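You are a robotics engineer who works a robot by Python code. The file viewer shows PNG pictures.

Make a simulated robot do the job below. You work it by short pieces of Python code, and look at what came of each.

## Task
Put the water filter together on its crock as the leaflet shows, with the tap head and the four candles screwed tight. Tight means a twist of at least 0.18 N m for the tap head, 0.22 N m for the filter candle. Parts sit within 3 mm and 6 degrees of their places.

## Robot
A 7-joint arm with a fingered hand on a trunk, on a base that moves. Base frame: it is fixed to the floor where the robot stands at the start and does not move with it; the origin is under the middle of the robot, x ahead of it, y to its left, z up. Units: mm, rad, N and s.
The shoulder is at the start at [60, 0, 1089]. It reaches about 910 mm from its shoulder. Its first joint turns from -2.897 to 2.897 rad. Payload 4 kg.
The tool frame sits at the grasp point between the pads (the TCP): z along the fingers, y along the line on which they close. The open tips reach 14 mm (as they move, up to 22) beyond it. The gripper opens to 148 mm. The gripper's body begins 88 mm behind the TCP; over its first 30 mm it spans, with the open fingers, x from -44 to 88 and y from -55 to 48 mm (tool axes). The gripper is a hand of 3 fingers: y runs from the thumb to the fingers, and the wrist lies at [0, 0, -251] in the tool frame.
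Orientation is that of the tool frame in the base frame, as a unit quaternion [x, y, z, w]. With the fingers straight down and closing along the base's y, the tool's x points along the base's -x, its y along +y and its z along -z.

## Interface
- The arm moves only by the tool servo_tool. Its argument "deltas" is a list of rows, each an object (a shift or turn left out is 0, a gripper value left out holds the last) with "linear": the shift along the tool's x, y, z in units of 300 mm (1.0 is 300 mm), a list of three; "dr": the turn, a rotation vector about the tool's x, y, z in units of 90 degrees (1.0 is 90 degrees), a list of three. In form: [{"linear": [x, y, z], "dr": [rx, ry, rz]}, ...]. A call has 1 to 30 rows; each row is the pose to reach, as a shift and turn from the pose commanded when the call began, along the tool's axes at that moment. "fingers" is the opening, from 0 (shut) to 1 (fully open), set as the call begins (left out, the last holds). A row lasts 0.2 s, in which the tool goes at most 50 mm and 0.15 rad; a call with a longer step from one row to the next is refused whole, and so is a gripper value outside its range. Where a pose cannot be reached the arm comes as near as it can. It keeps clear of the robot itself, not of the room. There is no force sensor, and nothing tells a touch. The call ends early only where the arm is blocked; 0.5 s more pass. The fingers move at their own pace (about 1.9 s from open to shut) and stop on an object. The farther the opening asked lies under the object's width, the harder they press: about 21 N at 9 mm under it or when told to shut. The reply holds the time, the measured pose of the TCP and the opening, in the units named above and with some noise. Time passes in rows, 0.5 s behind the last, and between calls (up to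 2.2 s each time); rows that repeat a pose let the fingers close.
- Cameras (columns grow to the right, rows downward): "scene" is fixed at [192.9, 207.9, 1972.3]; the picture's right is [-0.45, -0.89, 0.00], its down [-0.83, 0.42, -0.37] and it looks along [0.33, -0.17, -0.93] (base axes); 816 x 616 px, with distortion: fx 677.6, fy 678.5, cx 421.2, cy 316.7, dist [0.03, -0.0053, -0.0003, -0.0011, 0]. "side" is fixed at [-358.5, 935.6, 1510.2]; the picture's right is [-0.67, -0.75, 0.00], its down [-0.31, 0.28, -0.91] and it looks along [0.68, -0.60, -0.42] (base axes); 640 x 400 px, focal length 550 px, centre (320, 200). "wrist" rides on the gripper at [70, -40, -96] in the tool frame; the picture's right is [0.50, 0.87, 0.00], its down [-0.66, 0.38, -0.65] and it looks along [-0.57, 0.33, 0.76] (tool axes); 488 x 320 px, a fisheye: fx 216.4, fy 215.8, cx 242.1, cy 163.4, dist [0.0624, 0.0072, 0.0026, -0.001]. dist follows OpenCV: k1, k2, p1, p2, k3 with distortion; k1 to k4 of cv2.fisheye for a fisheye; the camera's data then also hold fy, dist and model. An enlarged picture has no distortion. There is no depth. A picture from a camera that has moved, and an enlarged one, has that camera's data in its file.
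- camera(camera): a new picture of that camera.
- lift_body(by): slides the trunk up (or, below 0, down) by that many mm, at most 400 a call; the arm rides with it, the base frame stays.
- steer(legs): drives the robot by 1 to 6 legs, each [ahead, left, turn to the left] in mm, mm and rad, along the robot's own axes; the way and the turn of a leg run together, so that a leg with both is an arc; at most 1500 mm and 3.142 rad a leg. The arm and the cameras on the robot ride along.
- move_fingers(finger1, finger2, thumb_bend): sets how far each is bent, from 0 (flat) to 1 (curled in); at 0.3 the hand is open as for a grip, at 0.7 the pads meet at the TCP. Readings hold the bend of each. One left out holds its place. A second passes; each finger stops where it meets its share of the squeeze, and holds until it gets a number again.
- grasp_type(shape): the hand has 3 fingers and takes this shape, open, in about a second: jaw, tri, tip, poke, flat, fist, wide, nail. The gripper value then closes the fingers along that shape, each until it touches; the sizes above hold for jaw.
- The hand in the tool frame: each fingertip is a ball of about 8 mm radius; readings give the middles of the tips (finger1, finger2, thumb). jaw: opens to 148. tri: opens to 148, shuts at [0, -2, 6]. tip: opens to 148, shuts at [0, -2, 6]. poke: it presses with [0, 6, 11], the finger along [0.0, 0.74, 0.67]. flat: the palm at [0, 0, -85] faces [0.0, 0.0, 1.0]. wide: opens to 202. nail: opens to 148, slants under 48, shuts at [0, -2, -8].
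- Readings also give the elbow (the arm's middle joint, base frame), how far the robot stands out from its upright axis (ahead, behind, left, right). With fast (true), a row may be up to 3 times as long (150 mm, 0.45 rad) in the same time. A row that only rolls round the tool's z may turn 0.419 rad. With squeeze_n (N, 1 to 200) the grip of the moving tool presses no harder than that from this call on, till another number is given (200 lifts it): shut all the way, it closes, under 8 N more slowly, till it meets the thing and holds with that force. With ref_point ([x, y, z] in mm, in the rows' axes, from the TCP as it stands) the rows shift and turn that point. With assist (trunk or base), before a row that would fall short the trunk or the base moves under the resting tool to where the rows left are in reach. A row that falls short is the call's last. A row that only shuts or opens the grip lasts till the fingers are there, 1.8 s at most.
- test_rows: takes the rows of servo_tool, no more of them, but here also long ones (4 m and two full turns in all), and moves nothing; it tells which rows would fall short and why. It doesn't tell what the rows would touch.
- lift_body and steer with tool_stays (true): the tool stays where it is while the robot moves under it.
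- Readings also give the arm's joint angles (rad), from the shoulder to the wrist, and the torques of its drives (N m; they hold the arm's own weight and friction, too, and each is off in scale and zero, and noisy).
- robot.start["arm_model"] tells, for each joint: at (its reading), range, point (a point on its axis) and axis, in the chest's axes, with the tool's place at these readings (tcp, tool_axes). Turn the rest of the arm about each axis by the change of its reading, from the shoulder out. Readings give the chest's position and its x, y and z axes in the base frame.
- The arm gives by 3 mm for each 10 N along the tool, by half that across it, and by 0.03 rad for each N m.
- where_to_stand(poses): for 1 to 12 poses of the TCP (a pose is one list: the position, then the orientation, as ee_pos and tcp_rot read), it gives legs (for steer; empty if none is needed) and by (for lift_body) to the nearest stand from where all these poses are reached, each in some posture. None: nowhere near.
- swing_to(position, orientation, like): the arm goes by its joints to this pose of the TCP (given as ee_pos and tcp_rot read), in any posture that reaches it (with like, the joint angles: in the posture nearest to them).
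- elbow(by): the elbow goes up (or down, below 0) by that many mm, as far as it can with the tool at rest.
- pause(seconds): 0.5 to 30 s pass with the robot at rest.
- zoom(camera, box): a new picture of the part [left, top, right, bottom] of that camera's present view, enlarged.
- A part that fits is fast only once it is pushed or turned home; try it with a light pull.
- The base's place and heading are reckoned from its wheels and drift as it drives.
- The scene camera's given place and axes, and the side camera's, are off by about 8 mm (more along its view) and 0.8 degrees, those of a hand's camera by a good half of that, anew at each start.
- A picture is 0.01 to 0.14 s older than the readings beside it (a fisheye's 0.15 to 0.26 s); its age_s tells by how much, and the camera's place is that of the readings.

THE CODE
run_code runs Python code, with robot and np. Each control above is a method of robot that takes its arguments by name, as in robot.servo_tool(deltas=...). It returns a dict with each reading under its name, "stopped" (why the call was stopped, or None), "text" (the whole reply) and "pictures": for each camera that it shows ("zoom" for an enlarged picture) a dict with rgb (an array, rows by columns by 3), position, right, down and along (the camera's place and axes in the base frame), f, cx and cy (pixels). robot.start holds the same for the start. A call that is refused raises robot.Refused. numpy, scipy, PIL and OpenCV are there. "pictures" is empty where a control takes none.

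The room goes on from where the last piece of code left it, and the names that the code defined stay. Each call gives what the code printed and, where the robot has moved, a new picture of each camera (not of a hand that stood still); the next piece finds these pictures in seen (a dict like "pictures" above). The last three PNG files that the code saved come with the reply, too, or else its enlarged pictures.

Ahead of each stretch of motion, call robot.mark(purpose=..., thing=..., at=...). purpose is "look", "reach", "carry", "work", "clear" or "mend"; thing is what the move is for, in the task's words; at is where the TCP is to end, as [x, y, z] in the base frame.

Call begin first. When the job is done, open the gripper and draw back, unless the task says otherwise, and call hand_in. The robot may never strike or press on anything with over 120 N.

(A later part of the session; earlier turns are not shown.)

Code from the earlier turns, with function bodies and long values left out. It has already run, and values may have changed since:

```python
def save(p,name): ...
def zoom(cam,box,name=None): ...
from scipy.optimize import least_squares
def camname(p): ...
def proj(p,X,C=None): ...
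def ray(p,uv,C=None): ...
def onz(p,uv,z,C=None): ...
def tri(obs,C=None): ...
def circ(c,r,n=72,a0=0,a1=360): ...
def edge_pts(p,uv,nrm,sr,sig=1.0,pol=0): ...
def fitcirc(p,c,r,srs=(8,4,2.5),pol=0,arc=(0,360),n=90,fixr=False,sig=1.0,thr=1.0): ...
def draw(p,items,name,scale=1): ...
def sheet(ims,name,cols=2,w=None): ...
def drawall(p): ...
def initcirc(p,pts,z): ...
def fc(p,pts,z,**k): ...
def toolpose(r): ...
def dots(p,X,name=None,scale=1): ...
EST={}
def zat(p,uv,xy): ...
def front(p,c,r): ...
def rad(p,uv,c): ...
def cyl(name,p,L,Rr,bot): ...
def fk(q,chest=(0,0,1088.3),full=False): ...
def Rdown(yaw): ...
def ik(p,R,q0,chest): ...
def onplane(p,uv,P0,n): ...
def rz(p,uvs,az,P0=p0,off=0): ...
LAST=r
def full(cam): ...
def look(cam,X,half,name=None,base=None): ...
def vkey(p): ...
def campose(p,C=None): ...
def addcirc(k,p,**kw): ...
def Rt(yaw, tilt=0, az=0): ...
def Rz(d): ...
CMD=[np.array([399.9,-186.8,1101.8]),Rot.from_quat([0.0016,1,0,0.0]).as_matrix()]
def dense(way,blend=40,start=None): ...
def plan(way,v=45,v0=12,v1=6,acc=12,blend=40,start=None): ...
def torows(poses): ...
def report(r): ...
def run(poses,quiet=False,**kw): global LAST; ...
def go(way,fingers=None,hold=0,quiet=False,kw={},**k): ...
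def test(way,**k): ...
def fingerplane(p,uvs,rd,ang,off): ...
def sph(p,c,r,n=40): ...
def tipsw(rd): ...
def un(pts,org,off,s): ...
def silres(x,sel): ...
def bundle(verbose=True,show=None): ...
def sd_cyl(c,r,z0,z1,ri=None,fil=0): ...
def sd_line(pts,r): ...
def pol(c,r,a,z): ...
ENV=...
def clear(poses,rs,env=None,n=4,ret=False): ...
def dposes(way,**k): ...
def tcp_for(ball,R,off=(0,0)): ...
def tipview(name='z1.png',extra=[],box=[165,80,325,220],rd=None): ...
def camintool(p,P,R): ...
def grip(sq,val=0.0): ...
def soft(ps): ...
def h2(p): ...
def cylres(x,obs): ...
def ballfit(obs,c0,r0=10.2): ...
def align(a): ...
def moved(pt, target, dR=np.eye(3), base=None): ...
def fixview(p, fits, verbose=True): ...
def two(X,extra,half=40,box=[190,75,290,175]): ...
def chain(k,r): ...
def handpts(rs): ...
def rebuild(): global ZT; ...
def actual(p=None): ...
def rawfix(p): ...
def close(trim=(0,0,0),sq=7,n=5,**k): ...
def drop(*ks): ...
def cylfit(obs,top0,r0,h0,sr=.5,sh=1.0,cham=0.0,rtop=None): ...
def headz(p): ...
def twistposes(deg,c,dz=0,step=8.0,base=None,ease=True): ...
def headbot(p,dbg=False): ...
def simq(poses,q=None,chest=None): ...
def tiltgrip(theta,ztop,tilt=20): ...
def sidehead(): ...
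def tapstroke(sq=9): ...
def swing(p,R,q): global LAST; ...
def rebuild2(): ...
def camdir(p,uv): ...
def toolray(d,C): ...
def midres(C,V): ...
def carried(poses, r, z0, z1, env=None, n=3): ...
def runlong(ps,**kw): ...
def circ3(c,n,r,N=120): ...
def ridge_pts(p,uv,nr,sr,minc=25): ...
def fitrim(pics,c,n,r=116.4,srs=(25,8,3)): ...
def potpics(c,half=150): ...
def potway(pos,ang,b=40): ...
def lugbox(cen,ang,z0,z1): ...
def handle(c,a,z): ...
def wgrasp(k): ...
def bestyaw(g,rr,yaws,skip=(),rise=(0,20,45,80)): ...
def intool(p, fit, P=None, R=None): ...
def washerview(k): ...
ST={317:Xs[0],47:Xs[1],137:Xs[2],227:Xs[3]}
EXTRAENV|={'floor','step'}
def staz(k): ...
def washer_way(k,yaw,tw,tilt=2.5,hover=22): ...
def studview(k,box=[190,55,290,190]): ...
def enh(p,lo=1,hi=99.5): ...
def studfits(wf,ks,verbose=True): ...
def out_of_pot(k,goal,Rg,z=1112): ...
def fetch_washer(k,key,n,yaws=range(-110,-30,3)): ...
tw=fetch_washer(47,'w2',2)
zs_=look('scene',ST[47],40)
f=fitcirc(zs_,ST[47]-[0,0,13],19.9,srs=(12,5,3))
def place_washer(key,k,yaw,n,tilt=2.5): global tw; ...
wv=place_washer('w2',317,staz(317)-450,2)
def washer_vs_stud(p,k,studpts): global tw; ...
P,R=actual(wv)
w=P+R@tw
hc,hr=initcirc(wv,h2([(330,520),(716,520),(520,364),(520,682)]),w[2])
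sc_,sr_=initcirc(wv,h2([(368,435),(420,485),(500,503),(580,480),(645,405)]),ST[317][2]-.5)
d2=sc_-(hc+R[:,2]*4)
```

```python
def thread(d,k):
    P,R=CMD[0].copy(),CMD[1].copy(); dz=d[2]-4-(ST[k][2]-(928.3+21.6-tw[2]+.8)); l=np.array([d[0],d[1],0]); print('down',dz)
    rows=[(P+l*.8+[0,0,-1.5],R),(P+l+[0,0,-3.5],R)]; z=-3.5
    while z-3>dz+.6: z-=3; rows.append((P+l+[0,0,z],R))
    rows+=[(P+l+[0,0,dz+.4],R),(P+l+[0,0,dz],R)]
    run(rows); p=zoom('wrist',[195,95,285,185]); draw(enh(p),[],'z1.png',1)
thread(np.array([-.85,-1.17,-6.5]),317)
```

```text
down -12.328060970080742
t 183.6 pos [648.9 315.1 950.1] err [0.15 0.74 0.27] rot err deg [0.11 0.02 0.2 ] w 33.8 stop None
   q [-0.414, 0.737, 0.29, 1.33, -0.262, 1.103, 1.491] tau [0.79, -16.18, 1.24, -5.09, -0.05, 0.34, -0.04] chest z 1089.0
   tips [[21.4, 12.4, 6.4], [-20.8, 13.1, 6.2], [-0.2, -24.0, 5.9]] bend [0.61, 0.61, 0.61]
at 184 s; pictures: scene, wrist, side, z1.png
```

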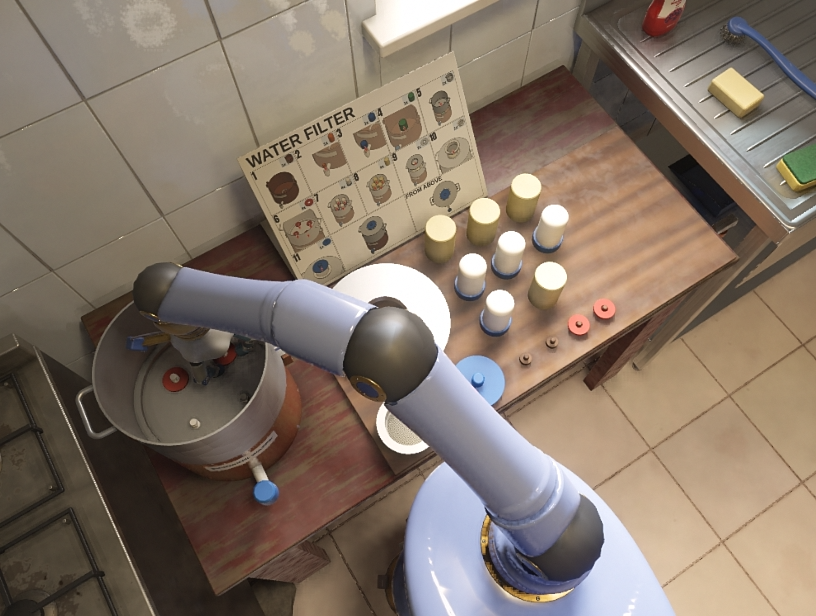

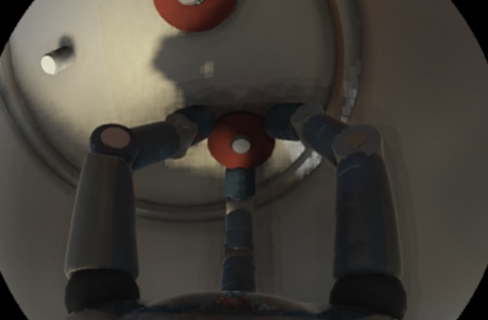

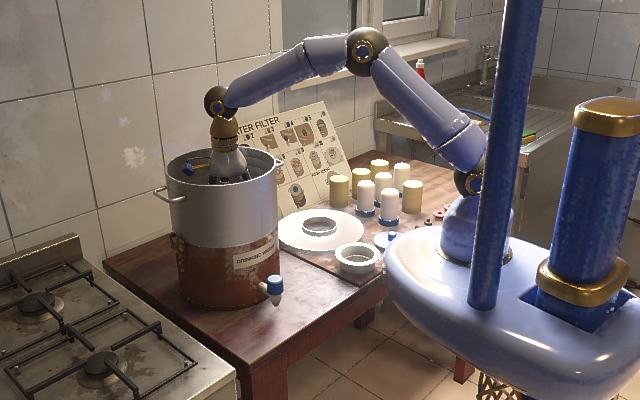

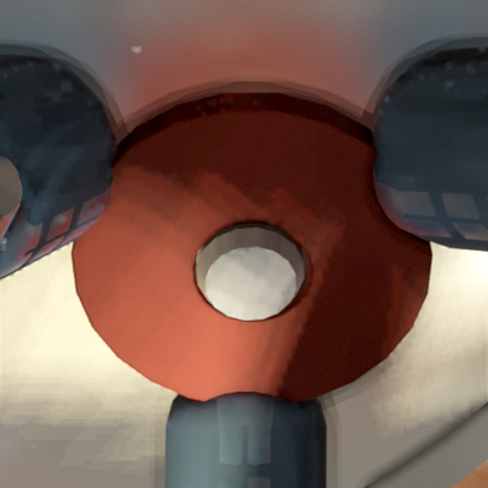

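```python
tw=fetch_washer(317,'w3',3,yaws=range(-110,-10,3))
assert np.hypot(*tw[:2])<3 and 7<tw[2]<12
wv=place_washer('w3',137,staz(137)-90,3)
```

```text
[(8.9, -74, 'pin2', 'f0d'), (7.4, -77, 'w4', 'f1d'), (7.0, -71, 'pin2', 'f0d')]
[(-0.0, 'tray', 'f0d', 60), (0.1, 'floor', 'f2d', 0), (3.0, 'pot2', 'box', 0), (4.7, 'w3', 'f2d', 60), (9.1, 'pin2', 'f0d', 60)]
t 184.8 pos [648.7 314.4 950.6] err [-0.05  0.04  0.77] rot err deg [0.11 0.02 0.2 ] w 47.7 stop None
   q [-0.412, 0.735, 0.29, 1.332, -0.262, 1.101, 1.491] tau [0.14, -16.12, 1.53, -5.77, -0.03, 0.0, 0.0] chest z 1089.0
   tips [[28.1, 15.9, 6.2], [-27.3, 16.5, 6.2], [-0.1, -32.0, 6.4]] bend [0.57, 0.57, 0.57]
t 190.1 pos [ 471.5 -272.7  804.6] err [-1.22  0.28 -1.09] rot err deg [ 0.09 -0.07 -0.15] w 48.2 stop None
   q [0.696, 0.667, -0.098, 2.028, 0.143, 0.454, -1.182] tau [0.25, -13.11, -0.06, -3.33, 0.01, -0.03, -0.01] chest z 1089.5
   tips [[28.1, 15.9, 6.2], [-27.3, 16.5, 6.2], [0.1, -32.3, 5.5]] bend [0.57, 0.57, 0.57]
washer in tool [-0.68  0.39  8.25] frac 1.0
washer in tool [ 1.2  -0.54  6.88] frac 0.99
[(2.7, 'pot2', 'box', 58), (11.1, 'ha', 'box', 58), (11.4, 'floor', 'f2d', 58), (12.7, 'st137', 'f2d', 58)]
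q min [-0.4  -0.06 -0.13  1.09 -0.38  0.48 -1.47] 
q max [ 0.69  0.75  0.62  2.11  0.14  1.5  -1.16  0.  ] 
max step [0.1  0.14 0.07 0.19 0.06 0.11 0.07]
t 197.4 pos [565.1 396.3 961.6] err [-0.6   0.78  0.41] rot err deg [-0.06  0.13 -0.13] w 34.3 stop None
   q [-0.398, 0.749, 0.593, 1.375, -0.382, 1.14, -1.375] tau [0.34, -15.02, 2.66, -5.25, -0.08, -0.03, -0.04] chest z 1089.5
   tips [[22.2, 12.2, 5.9], [-20.1, 11.3, 5.0], [0.2, -23.7, 5.2]] bend [0.61, 0.62, 0.61]
washer - stud [ 0.32  1.85 10.06]
at 197 s; pictures: scene, wrist, side, z2.png, z1.png
```

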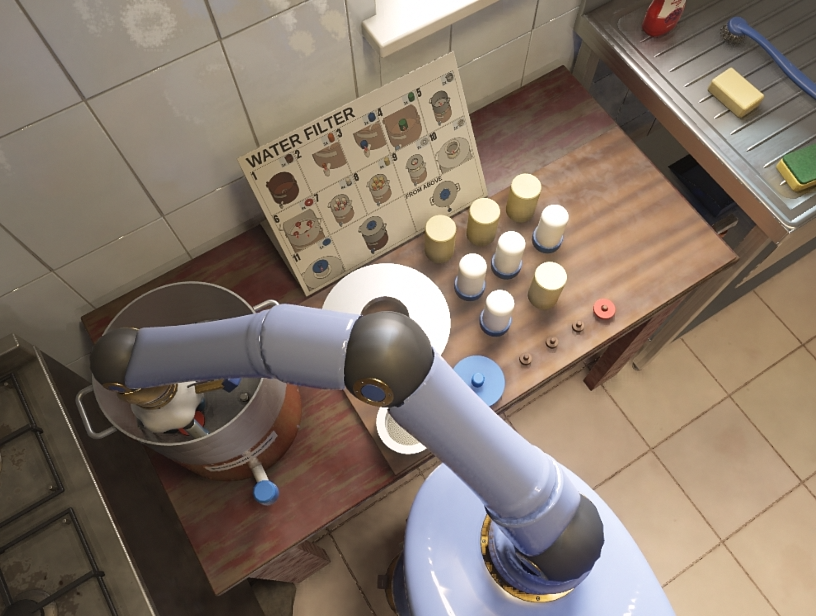

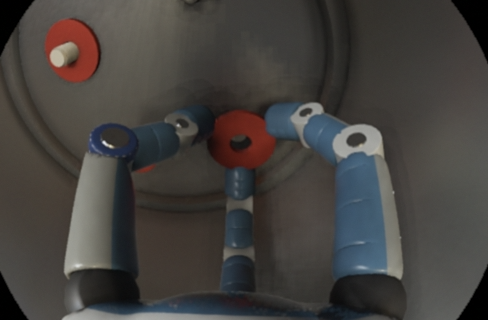

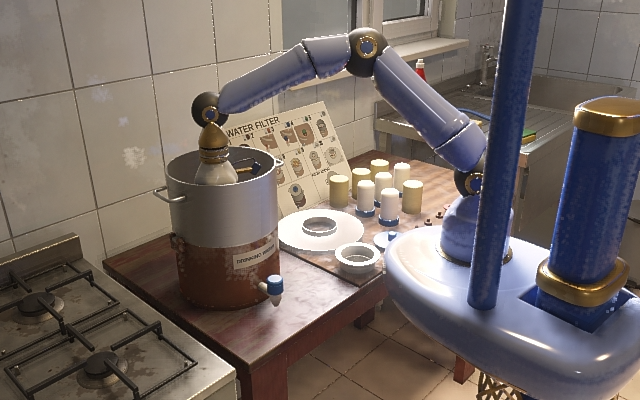

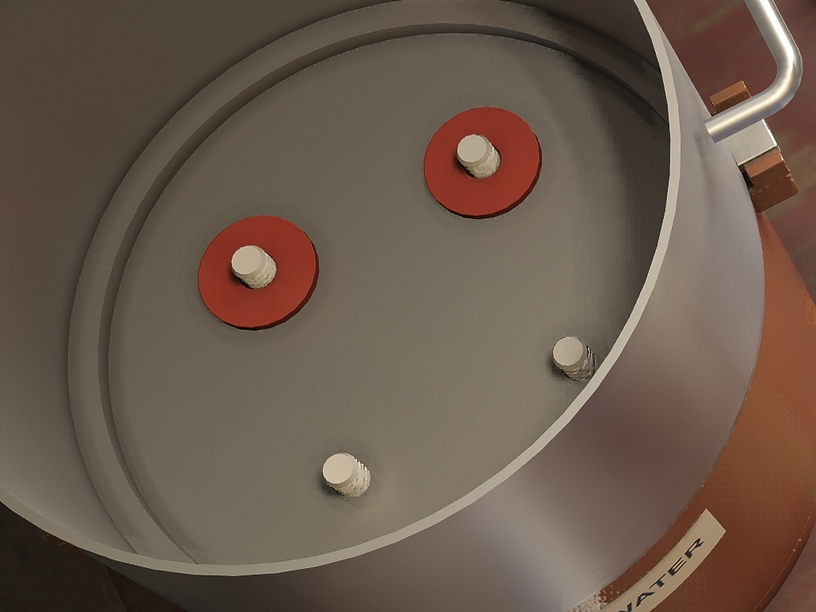

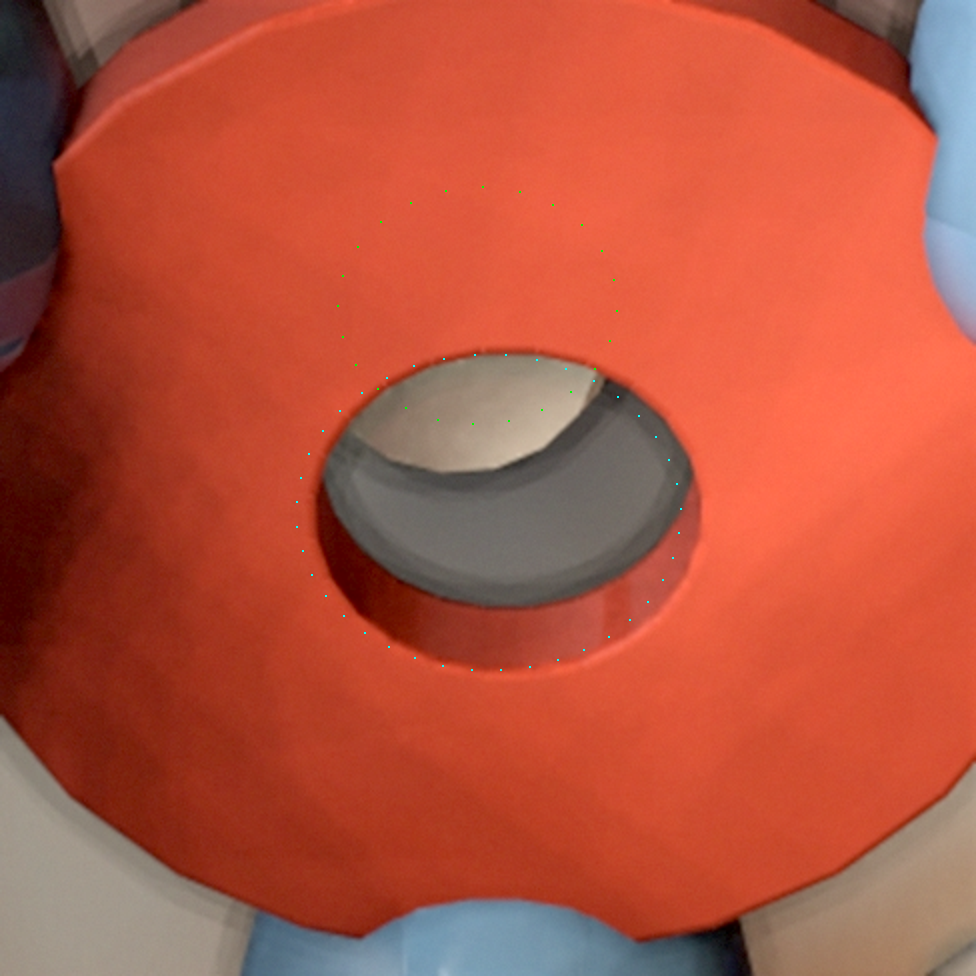

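```python
def manual_offset(p,k,hole,stud):
    P,R=actual(p); w=P+R@tw; o,_=campose(p)
    hc,hr=initcirc(p,h2(hole),w[2]); X=onz(p,h2(stud),ST[k][2]-.5)
    s=least_squares(lambda v:np.hypot(X[:,0]-v[0],X[:,1]-v[1])-5.35,ST[k][:2])
    d=np.r_[s.x,ST[k][2]]-(hc+R[:,2]*4); print('hole r',round(hr,2),'stud seen at',s.x-ST[k][:2],'res',s.fun.round(2),'move',d); return d
d=manual_offset(wv,137,[(317,510),(701,510),(508,351),(505,672)],[(353,435),(405,464),(455,472),(500,468),(545,445),(600,385)])
assert np.hypot(*d[:2])<3
thread(d,137)
```

```text
hole r 6.65 stud seen at [1.14 1.94] res [-0.01  0.01  0.01  0.06 -0.1   0.04] move [ 1.65 -0.17 -6.06]
down -11.535130808257009
t 199.1 pos [566.7 393.6 948.2] err [-0.65 -1.74 -1.46] rot err deg [-0.12 -0.02 -0.13] w 24.1 stop None
   q [-0.4, 0.766, 0.586, 1.382, -0.391, 1.117, -1.375] tau [0.2, -15.22, 2.85, -5.53, -0.02, 0.0, -0.03] chest z 1089.5
   tips [[13.1, 6.2, 2.4], [-11.2, 7.0, 2.6], [-0.4, -17.4, 3.7]] bend [0.68, 0.68, 0.64]
at 199 s; pictures: scene, wrist, side, z1.png
```

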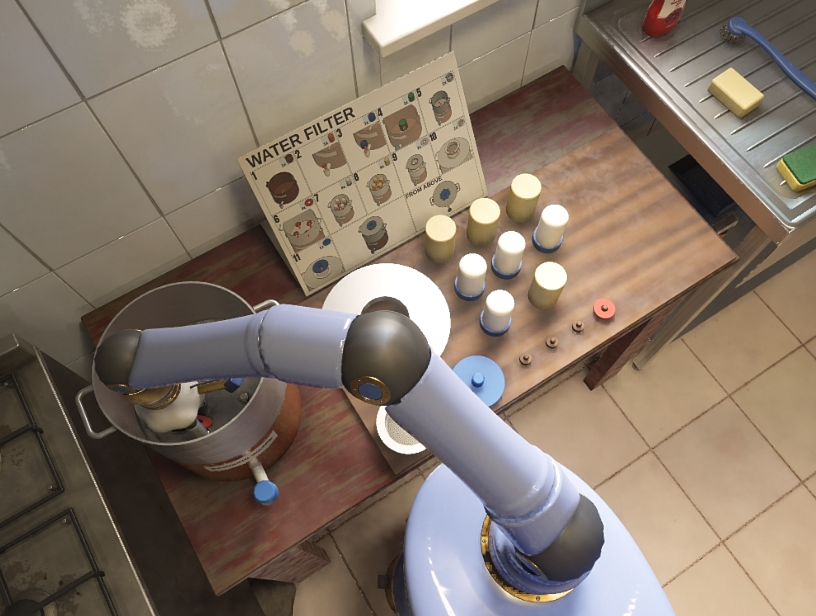

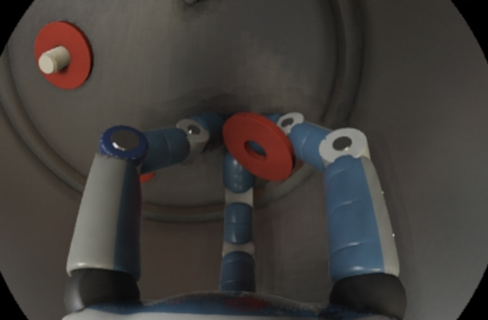

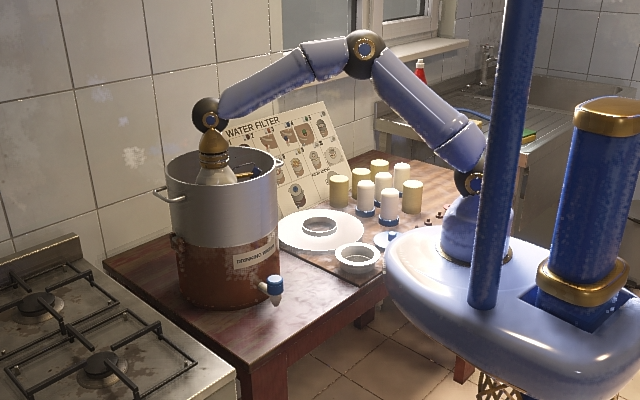

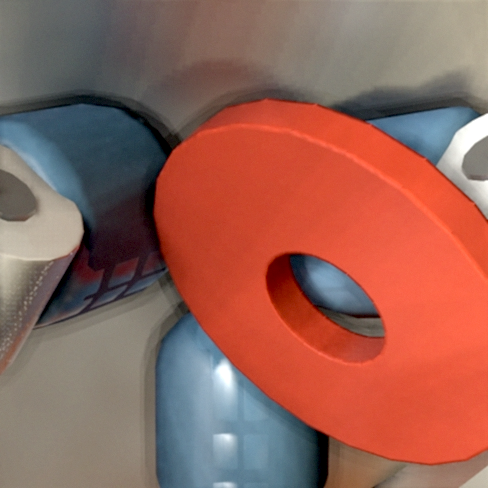

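```python
p=zoom('wrist',[170,80,330,220]); print(p['position'],p['age_s']); draw(enh(p),[circ(ST[137],5,24)],'z1.png',2)
q=look('scene',ST[137],60); draw(enh(q),[circ(ST[137],5,24)],'z2.png')
```

```text
[ 553.6  315.6 1044.3] 0.182
at 199 s; pictures: z1.png, z2.png
```

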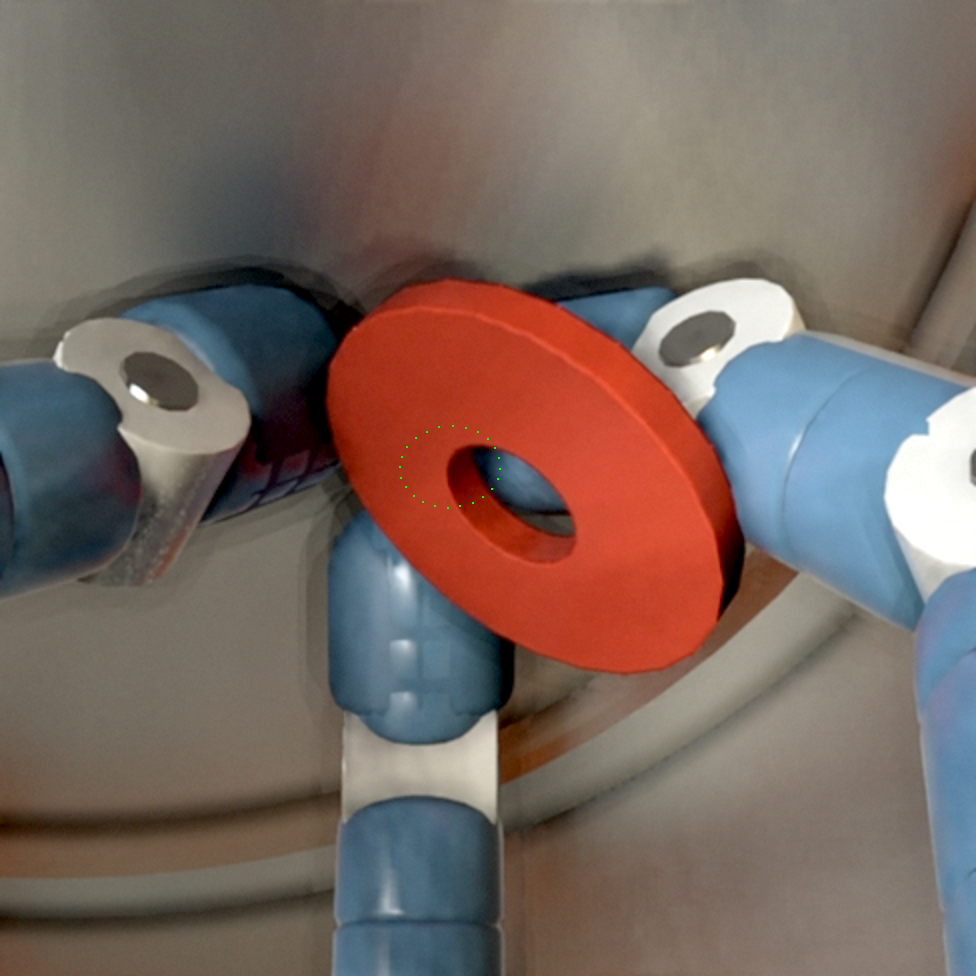

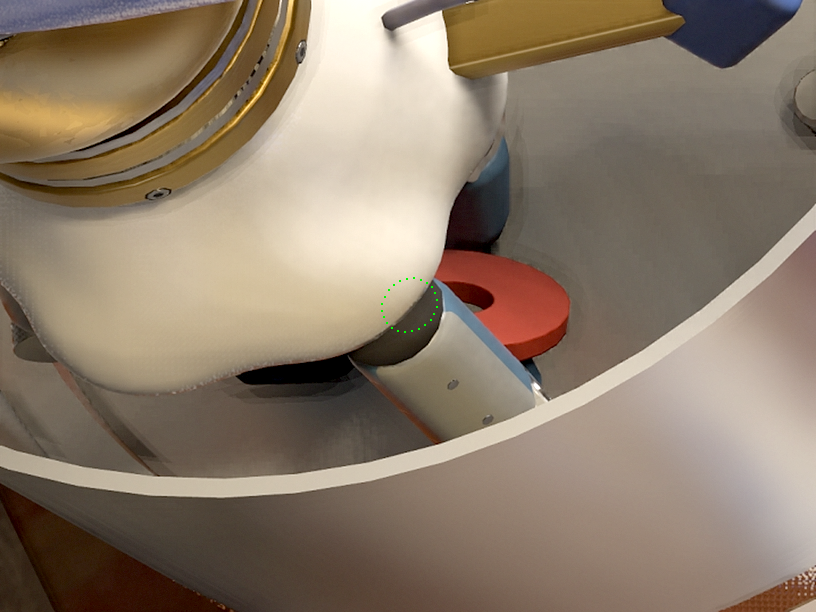

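```python
robot.mark(purpose='mend',thing='red washer 3',at=CMD[0].round().tolist())
r=robot.pause(seconds=0.5); LAST=r; report(r)
wf=full('wrist'); P,R=actual(wf); print('stud in tool by estimate',R.T@(ST[137]-P))
sf_=studfits(wf,(317,227,47))
p=zoom('wrist',[170,80,330,220]); draw(enh(p),[circ(ST[137],5,24)],'z1.png',2)
sheet([draw(f['p'],[f],None) for k,f in sf_],'z2.png',cols=3)
```

```text
t 199.6 pos [566.4 393.6 948.2] err [-0.95 -1.74 -1.46] rot err deg [-0.06  0.13 -0.13] w 21.9 stop None
   q [-0.4, 0.766, 0.586, 1.382, -0.391, 1.115, -1.375] tau [0.25, -15.91, 2.95, -5.55, -0.07, -0.14, -0.01] chest z 1089.5
   tips [[11.8, 7.3, 4.4], [-10.8, 5.9, 2.5], [0.0, -14.6, 3.2]] bend [0.68, 0.69, 0.64]
stud in tool by estimate [3.85 0.59 4.34]
317 d [-1.03 -0.36] frac 0.96 rms 1.48
47 d [ 0.05 -0.39] frac 0.85 rms 1.49
at 200 s; pictures: scene, wrist, side, z1.png, z2.png
```

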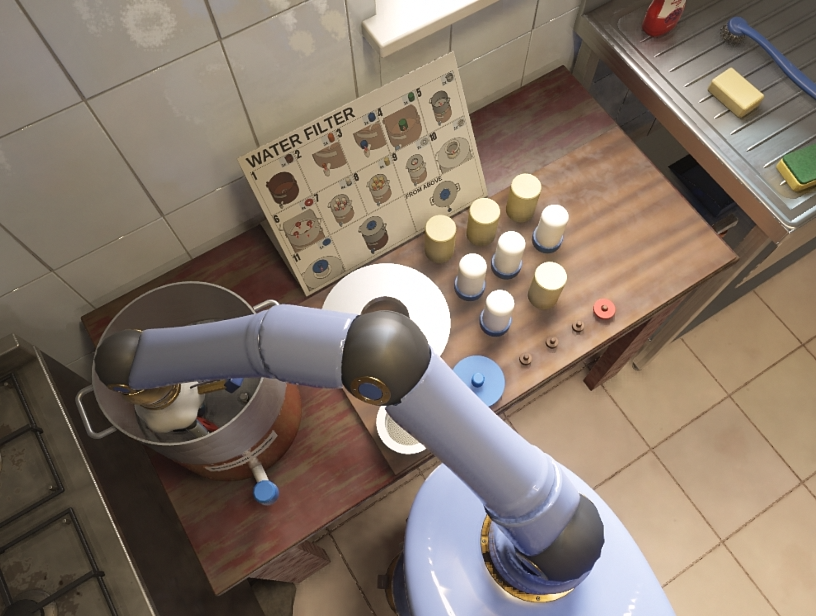

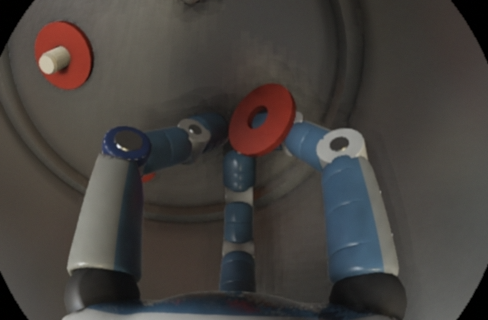

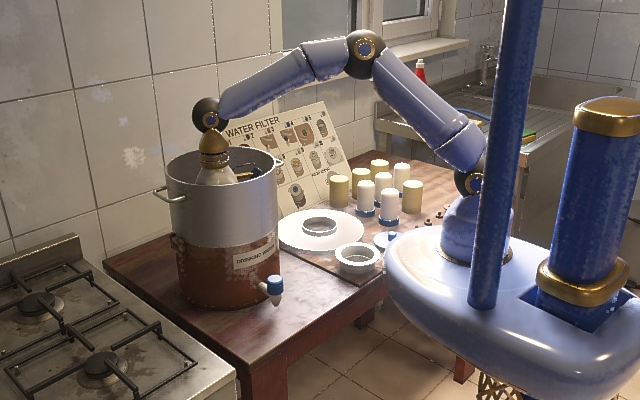

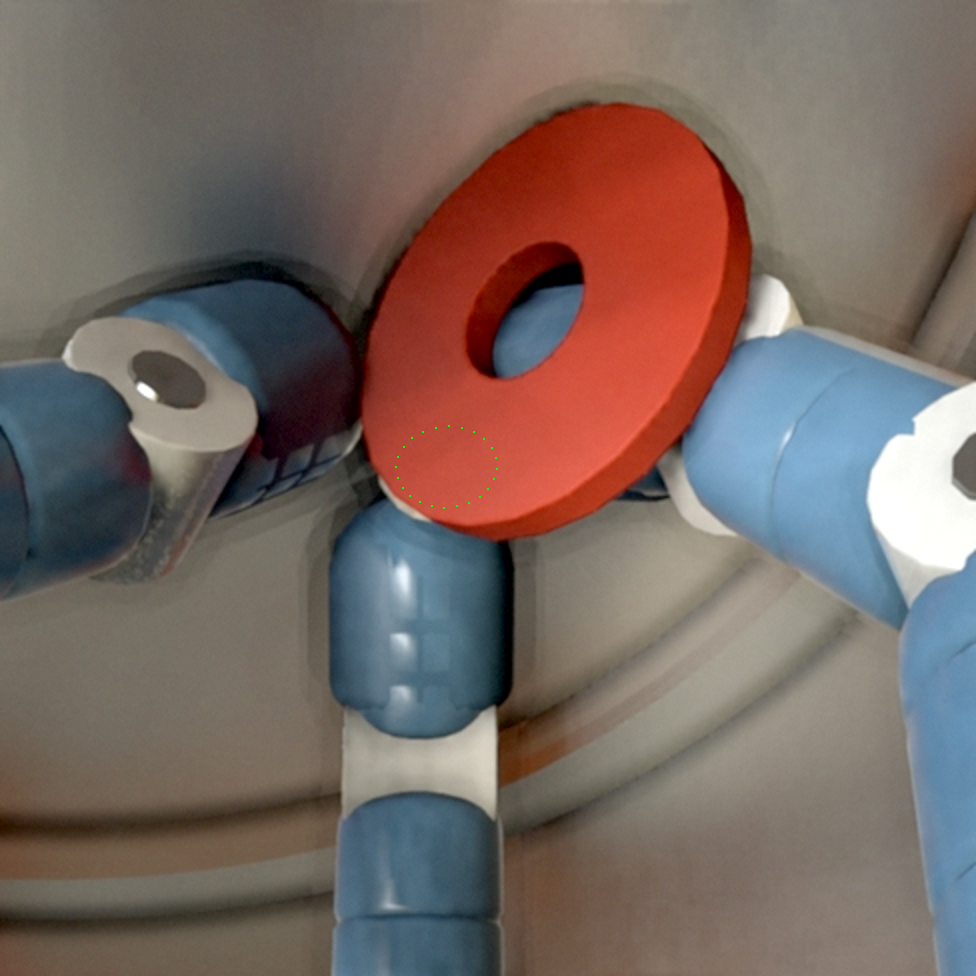

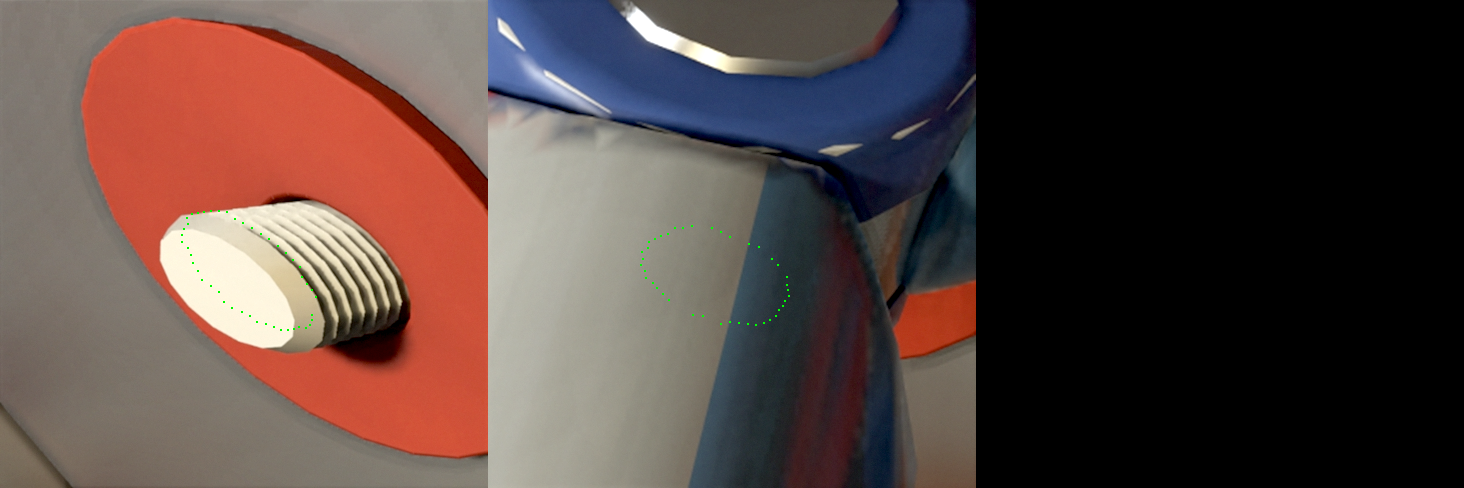

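```python
p=zoom('wrist',[150,30,350,220]); draw(enh(p),[circ(ST[137],5,24)],'z1.png',2)
q=look('scene',ST[137],60); draw(enh(q),[circ(ST[137],5,24)],'z2.png')
```

```text
at 200 s; pictures: z1.png, z2.png
```

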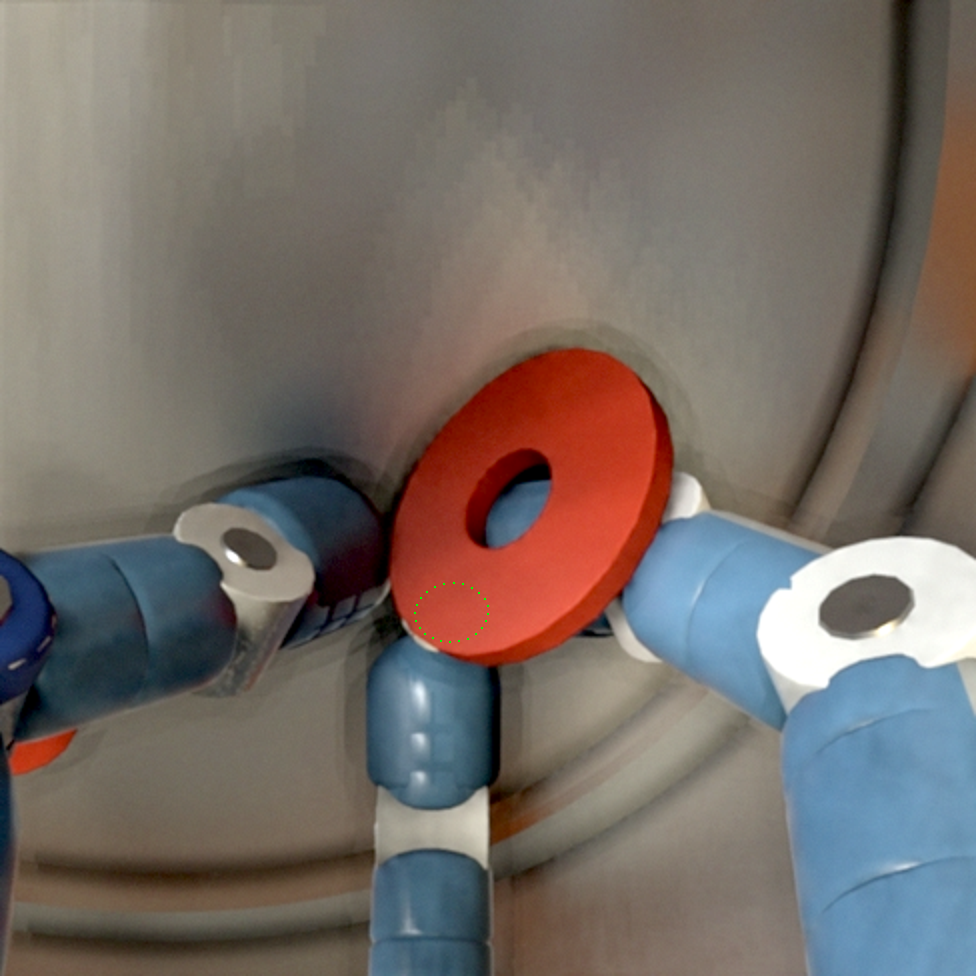

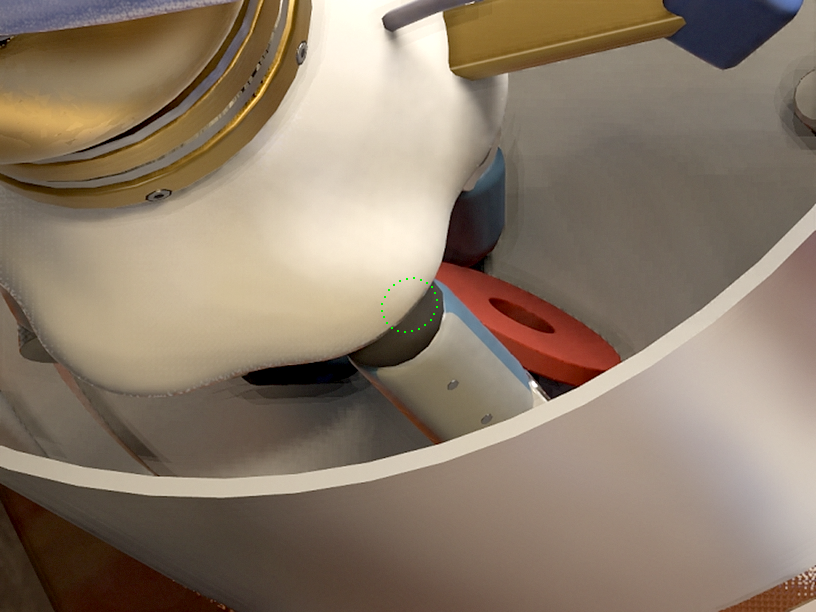

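```python
r=robot.pause(seconds=1.0); LAST=r; report(r)
p=zoom('wrist',[130,0,370,220]); draw(enh(p),[circ(ST[137],5,24)],'z1.png',2)
q=look('scene',ST[137]+[10,-25,0],75); draw(enh(q),[circ(ST[137],5,24)],'z2.png')
```

```text
t 200.6 pos [567.3 394.5 948.5] err [-0.05 -0.84 -1.16] rot err deg [-0.06  0.13 -0.13] w 18.0 stop None
   q [-0.4, 0.766, 0.586, 1.384, -0.389, 1.115, -1.375] tau [0.61, -15.73, 2.5, -5.68, -0.33, -0.29, 0.03] chest z 1089.5
   tips [[10.5, 5.7, 4.3], [-8.9, 5.0, 2.6], [-0.5, -12.9, 4.1]] bend [0.69, 0.7, 0.65]
at 201 s; pictures: scene, wrist, side, z1.png, z2.png
```

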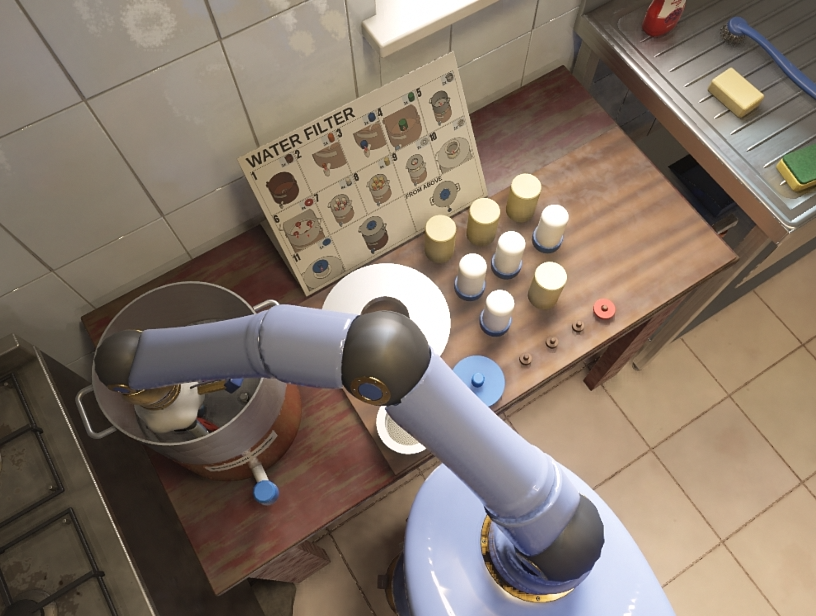

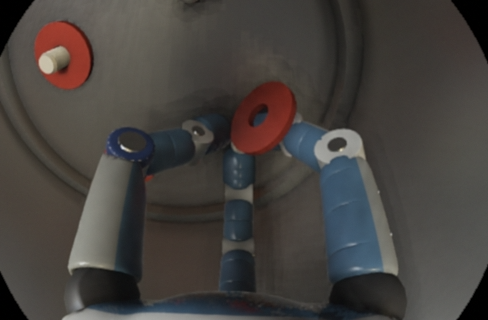

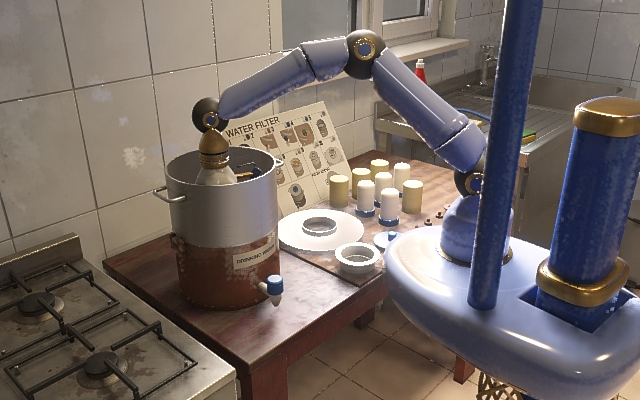

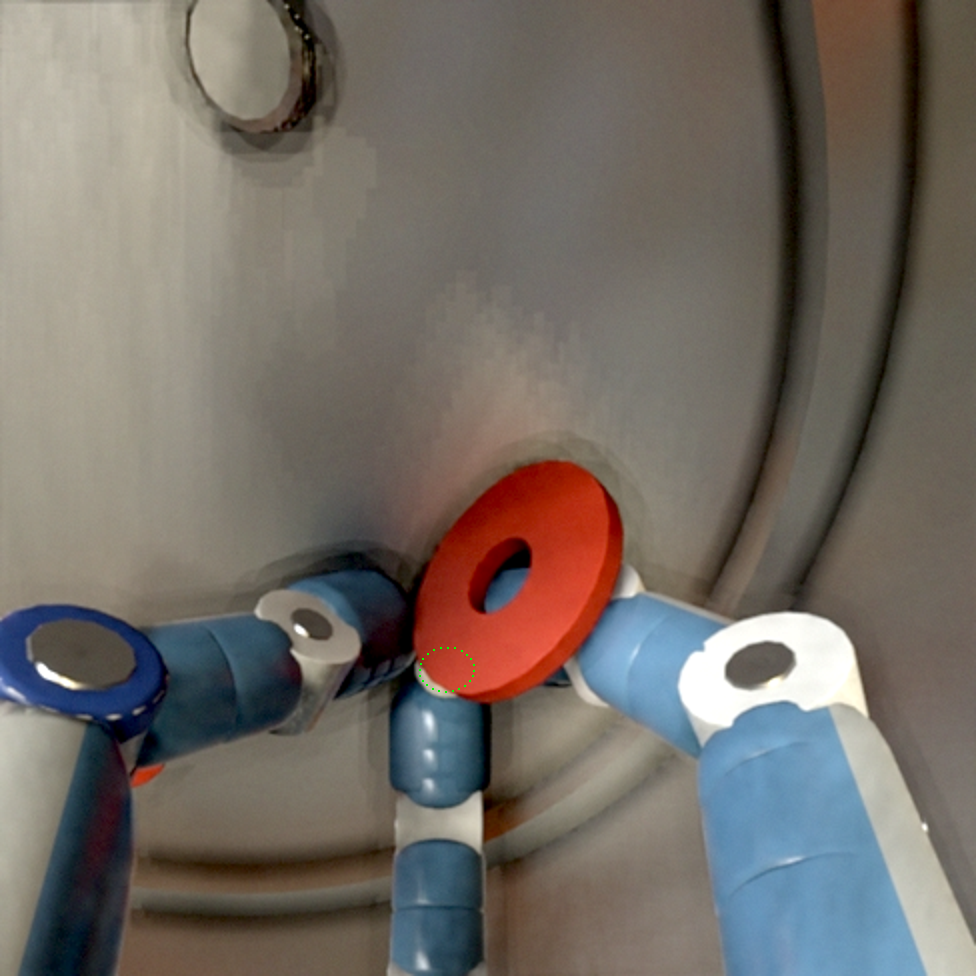

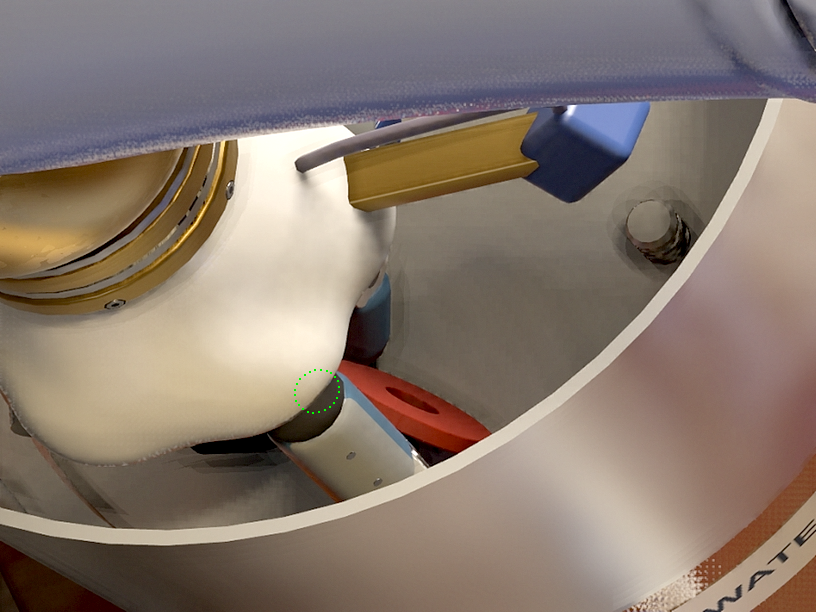

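```python
def fitdisc(obs,c0,n0,r=19.93,ri=6.6):
    def f(x):
        n=np.array([x[3],x[4],1.]); n/=np.linalg.norm(n); R=[]
        for p,uv,rr in obs:
            o,d=ray(p,uv); X=o+d*(((x[:3]-o)@n)/(d@n))[:,None]; R.append(np.linalg.norm(X-x[:3],axis=1)-rr)
        return np.concatenate(R)
    s=least_squares(f,[*c0,n0[0]/n0[2],n0[1]/n0[2]]); n=np.array([s.x[3],s.x[4],1.]); n/=np.linalg.norm(n)
    print('centre',s.x[:3],'normal',n,'tilt',np.degrees(np.arccos(n[2])).round(1),'rms',np.sqrt(np.mean(s.fun**2)).round(2)); return s.x[:3],n
c_,e=tri([(p,h2((502,577))),(q,(412,400))]); print(c_,e)
obs=[(p,h2([(560,461),(500,480),(450,530),(418,600),(416,655),(455,693),(520,665),(575,610),(608,540),(600,485)]),19.93),(p,h2([(515,538),(470,595),(490,613),(531,565)]),6.6),
     (q,np.array([(345,362),(400,377),(450,405),(487,433),(455,442),(410,427)],float),19.93),(q,np.array([(386,390),(439,409)],float),6.6)]
wc,wn=fitdisc(obs,c_,np.array([.7,.2,.7]))
P,R=actual(p); print('in tool',R.T@(wc-P),R.T@wn,'from stud',wc-ST[137]); dn=np.array([0,0,-1.])+wn*wn[2]; dn/=np.linalg.norm(dn); print('lowest point from stud',wc+dn*20-wn*4-ST[137])
print('tips',tipsw(LAST)-ST[137])
```

```text
[551.87 375.25 950.06] [0.2, 0.2]
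centre [552.28 376.34 946.96] normal [ 0.53 -0.8   0.28] tilt 73.5 rms 1.07
in tool [24.26 -3.02  3.42] [ 0.23 -0.92 -0.32] from stud [-12.78 -18.13   1.66]
lowest point from stud [-11.75 -19.67 -18.65]
tips [[-9.21 -3.7  -0.82]
 [ 4.52 10.03  0.81]
 [11.91 -8.23 -1.47]]
at 201 s; pictures: none, as the robot has not moved
```

```python
P,R=CMD[0].copy(),CMD[1].copy(); u=pol((0,0),1,310,0)
r=grip(5,15/148)
way=[(P+u*1.5+[0,0,19],R,3),(P+u*17+[0,0,20],R,5),(P+u*25+[0,0,45],R)]
clear(dposes(way)[6:],15.5)
r=run(soft(plan(way,v=6,v0=4,v1=3,acc=2))+[(way[-1][0],R)])
p=zoom('wrist',[100,0,380,230]); draw(enh(p),[circ(ST[137],5,24)],'z1.png',2)
q=look('scene',ST[137]+[20,-35,0],85); draw(enh(q),[circ(ST[137],5,24)],'z2.png')
```

```text
t 201.3 pos [567.6 394.3 948.7] err [ 0.25 -1.04 -0.96] rot err deg [-0.06  0.13 -0.13] w 18.4 stop None
   q [-0.4, 0.766, 0.586, 1.382, -0.391, 1.117, -1.375] tau [0.46, -15.46, 2.66, -5.79, -0.15, -0.14, -0.03] chest z 1089.5
   tips [[11.6, 6.4, 3.3], [-12.5, 6.1, 4.4], [-0.4, -14.1, 4.0]] bend [0.68, 0.69, 0.65]
[(1.1, 'st137', 'f0d', 0), (3.9, 'pot2', 'box', 0), (6.1, 'floor', 'f2d', 0), (10.0, 'ha', 'box', 0)]
t 204.0 pos [584.  375.3 994.6] err [ 0.58 -0.89 -0.06] rot err deg [-0.06  0.13 -0.13] w 16.0 stop None
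   q [-0.347, 0.714, 0.606, 1.328, -0.36, 1.218, -1.44] tau [0.2, -15.48, 2.89, -5.35, 0.02, 0.04, -0.03] chest z 1089.5
   tips [[14.2, 7.8, 5.6], [-13.3, 8.2, 4.9], [0.1, -14.6, 5.3]] bend [0.66, 0.66, 0.66]
at 204 s; pictures: scene, wrist, side, z1.png, z2.png
```

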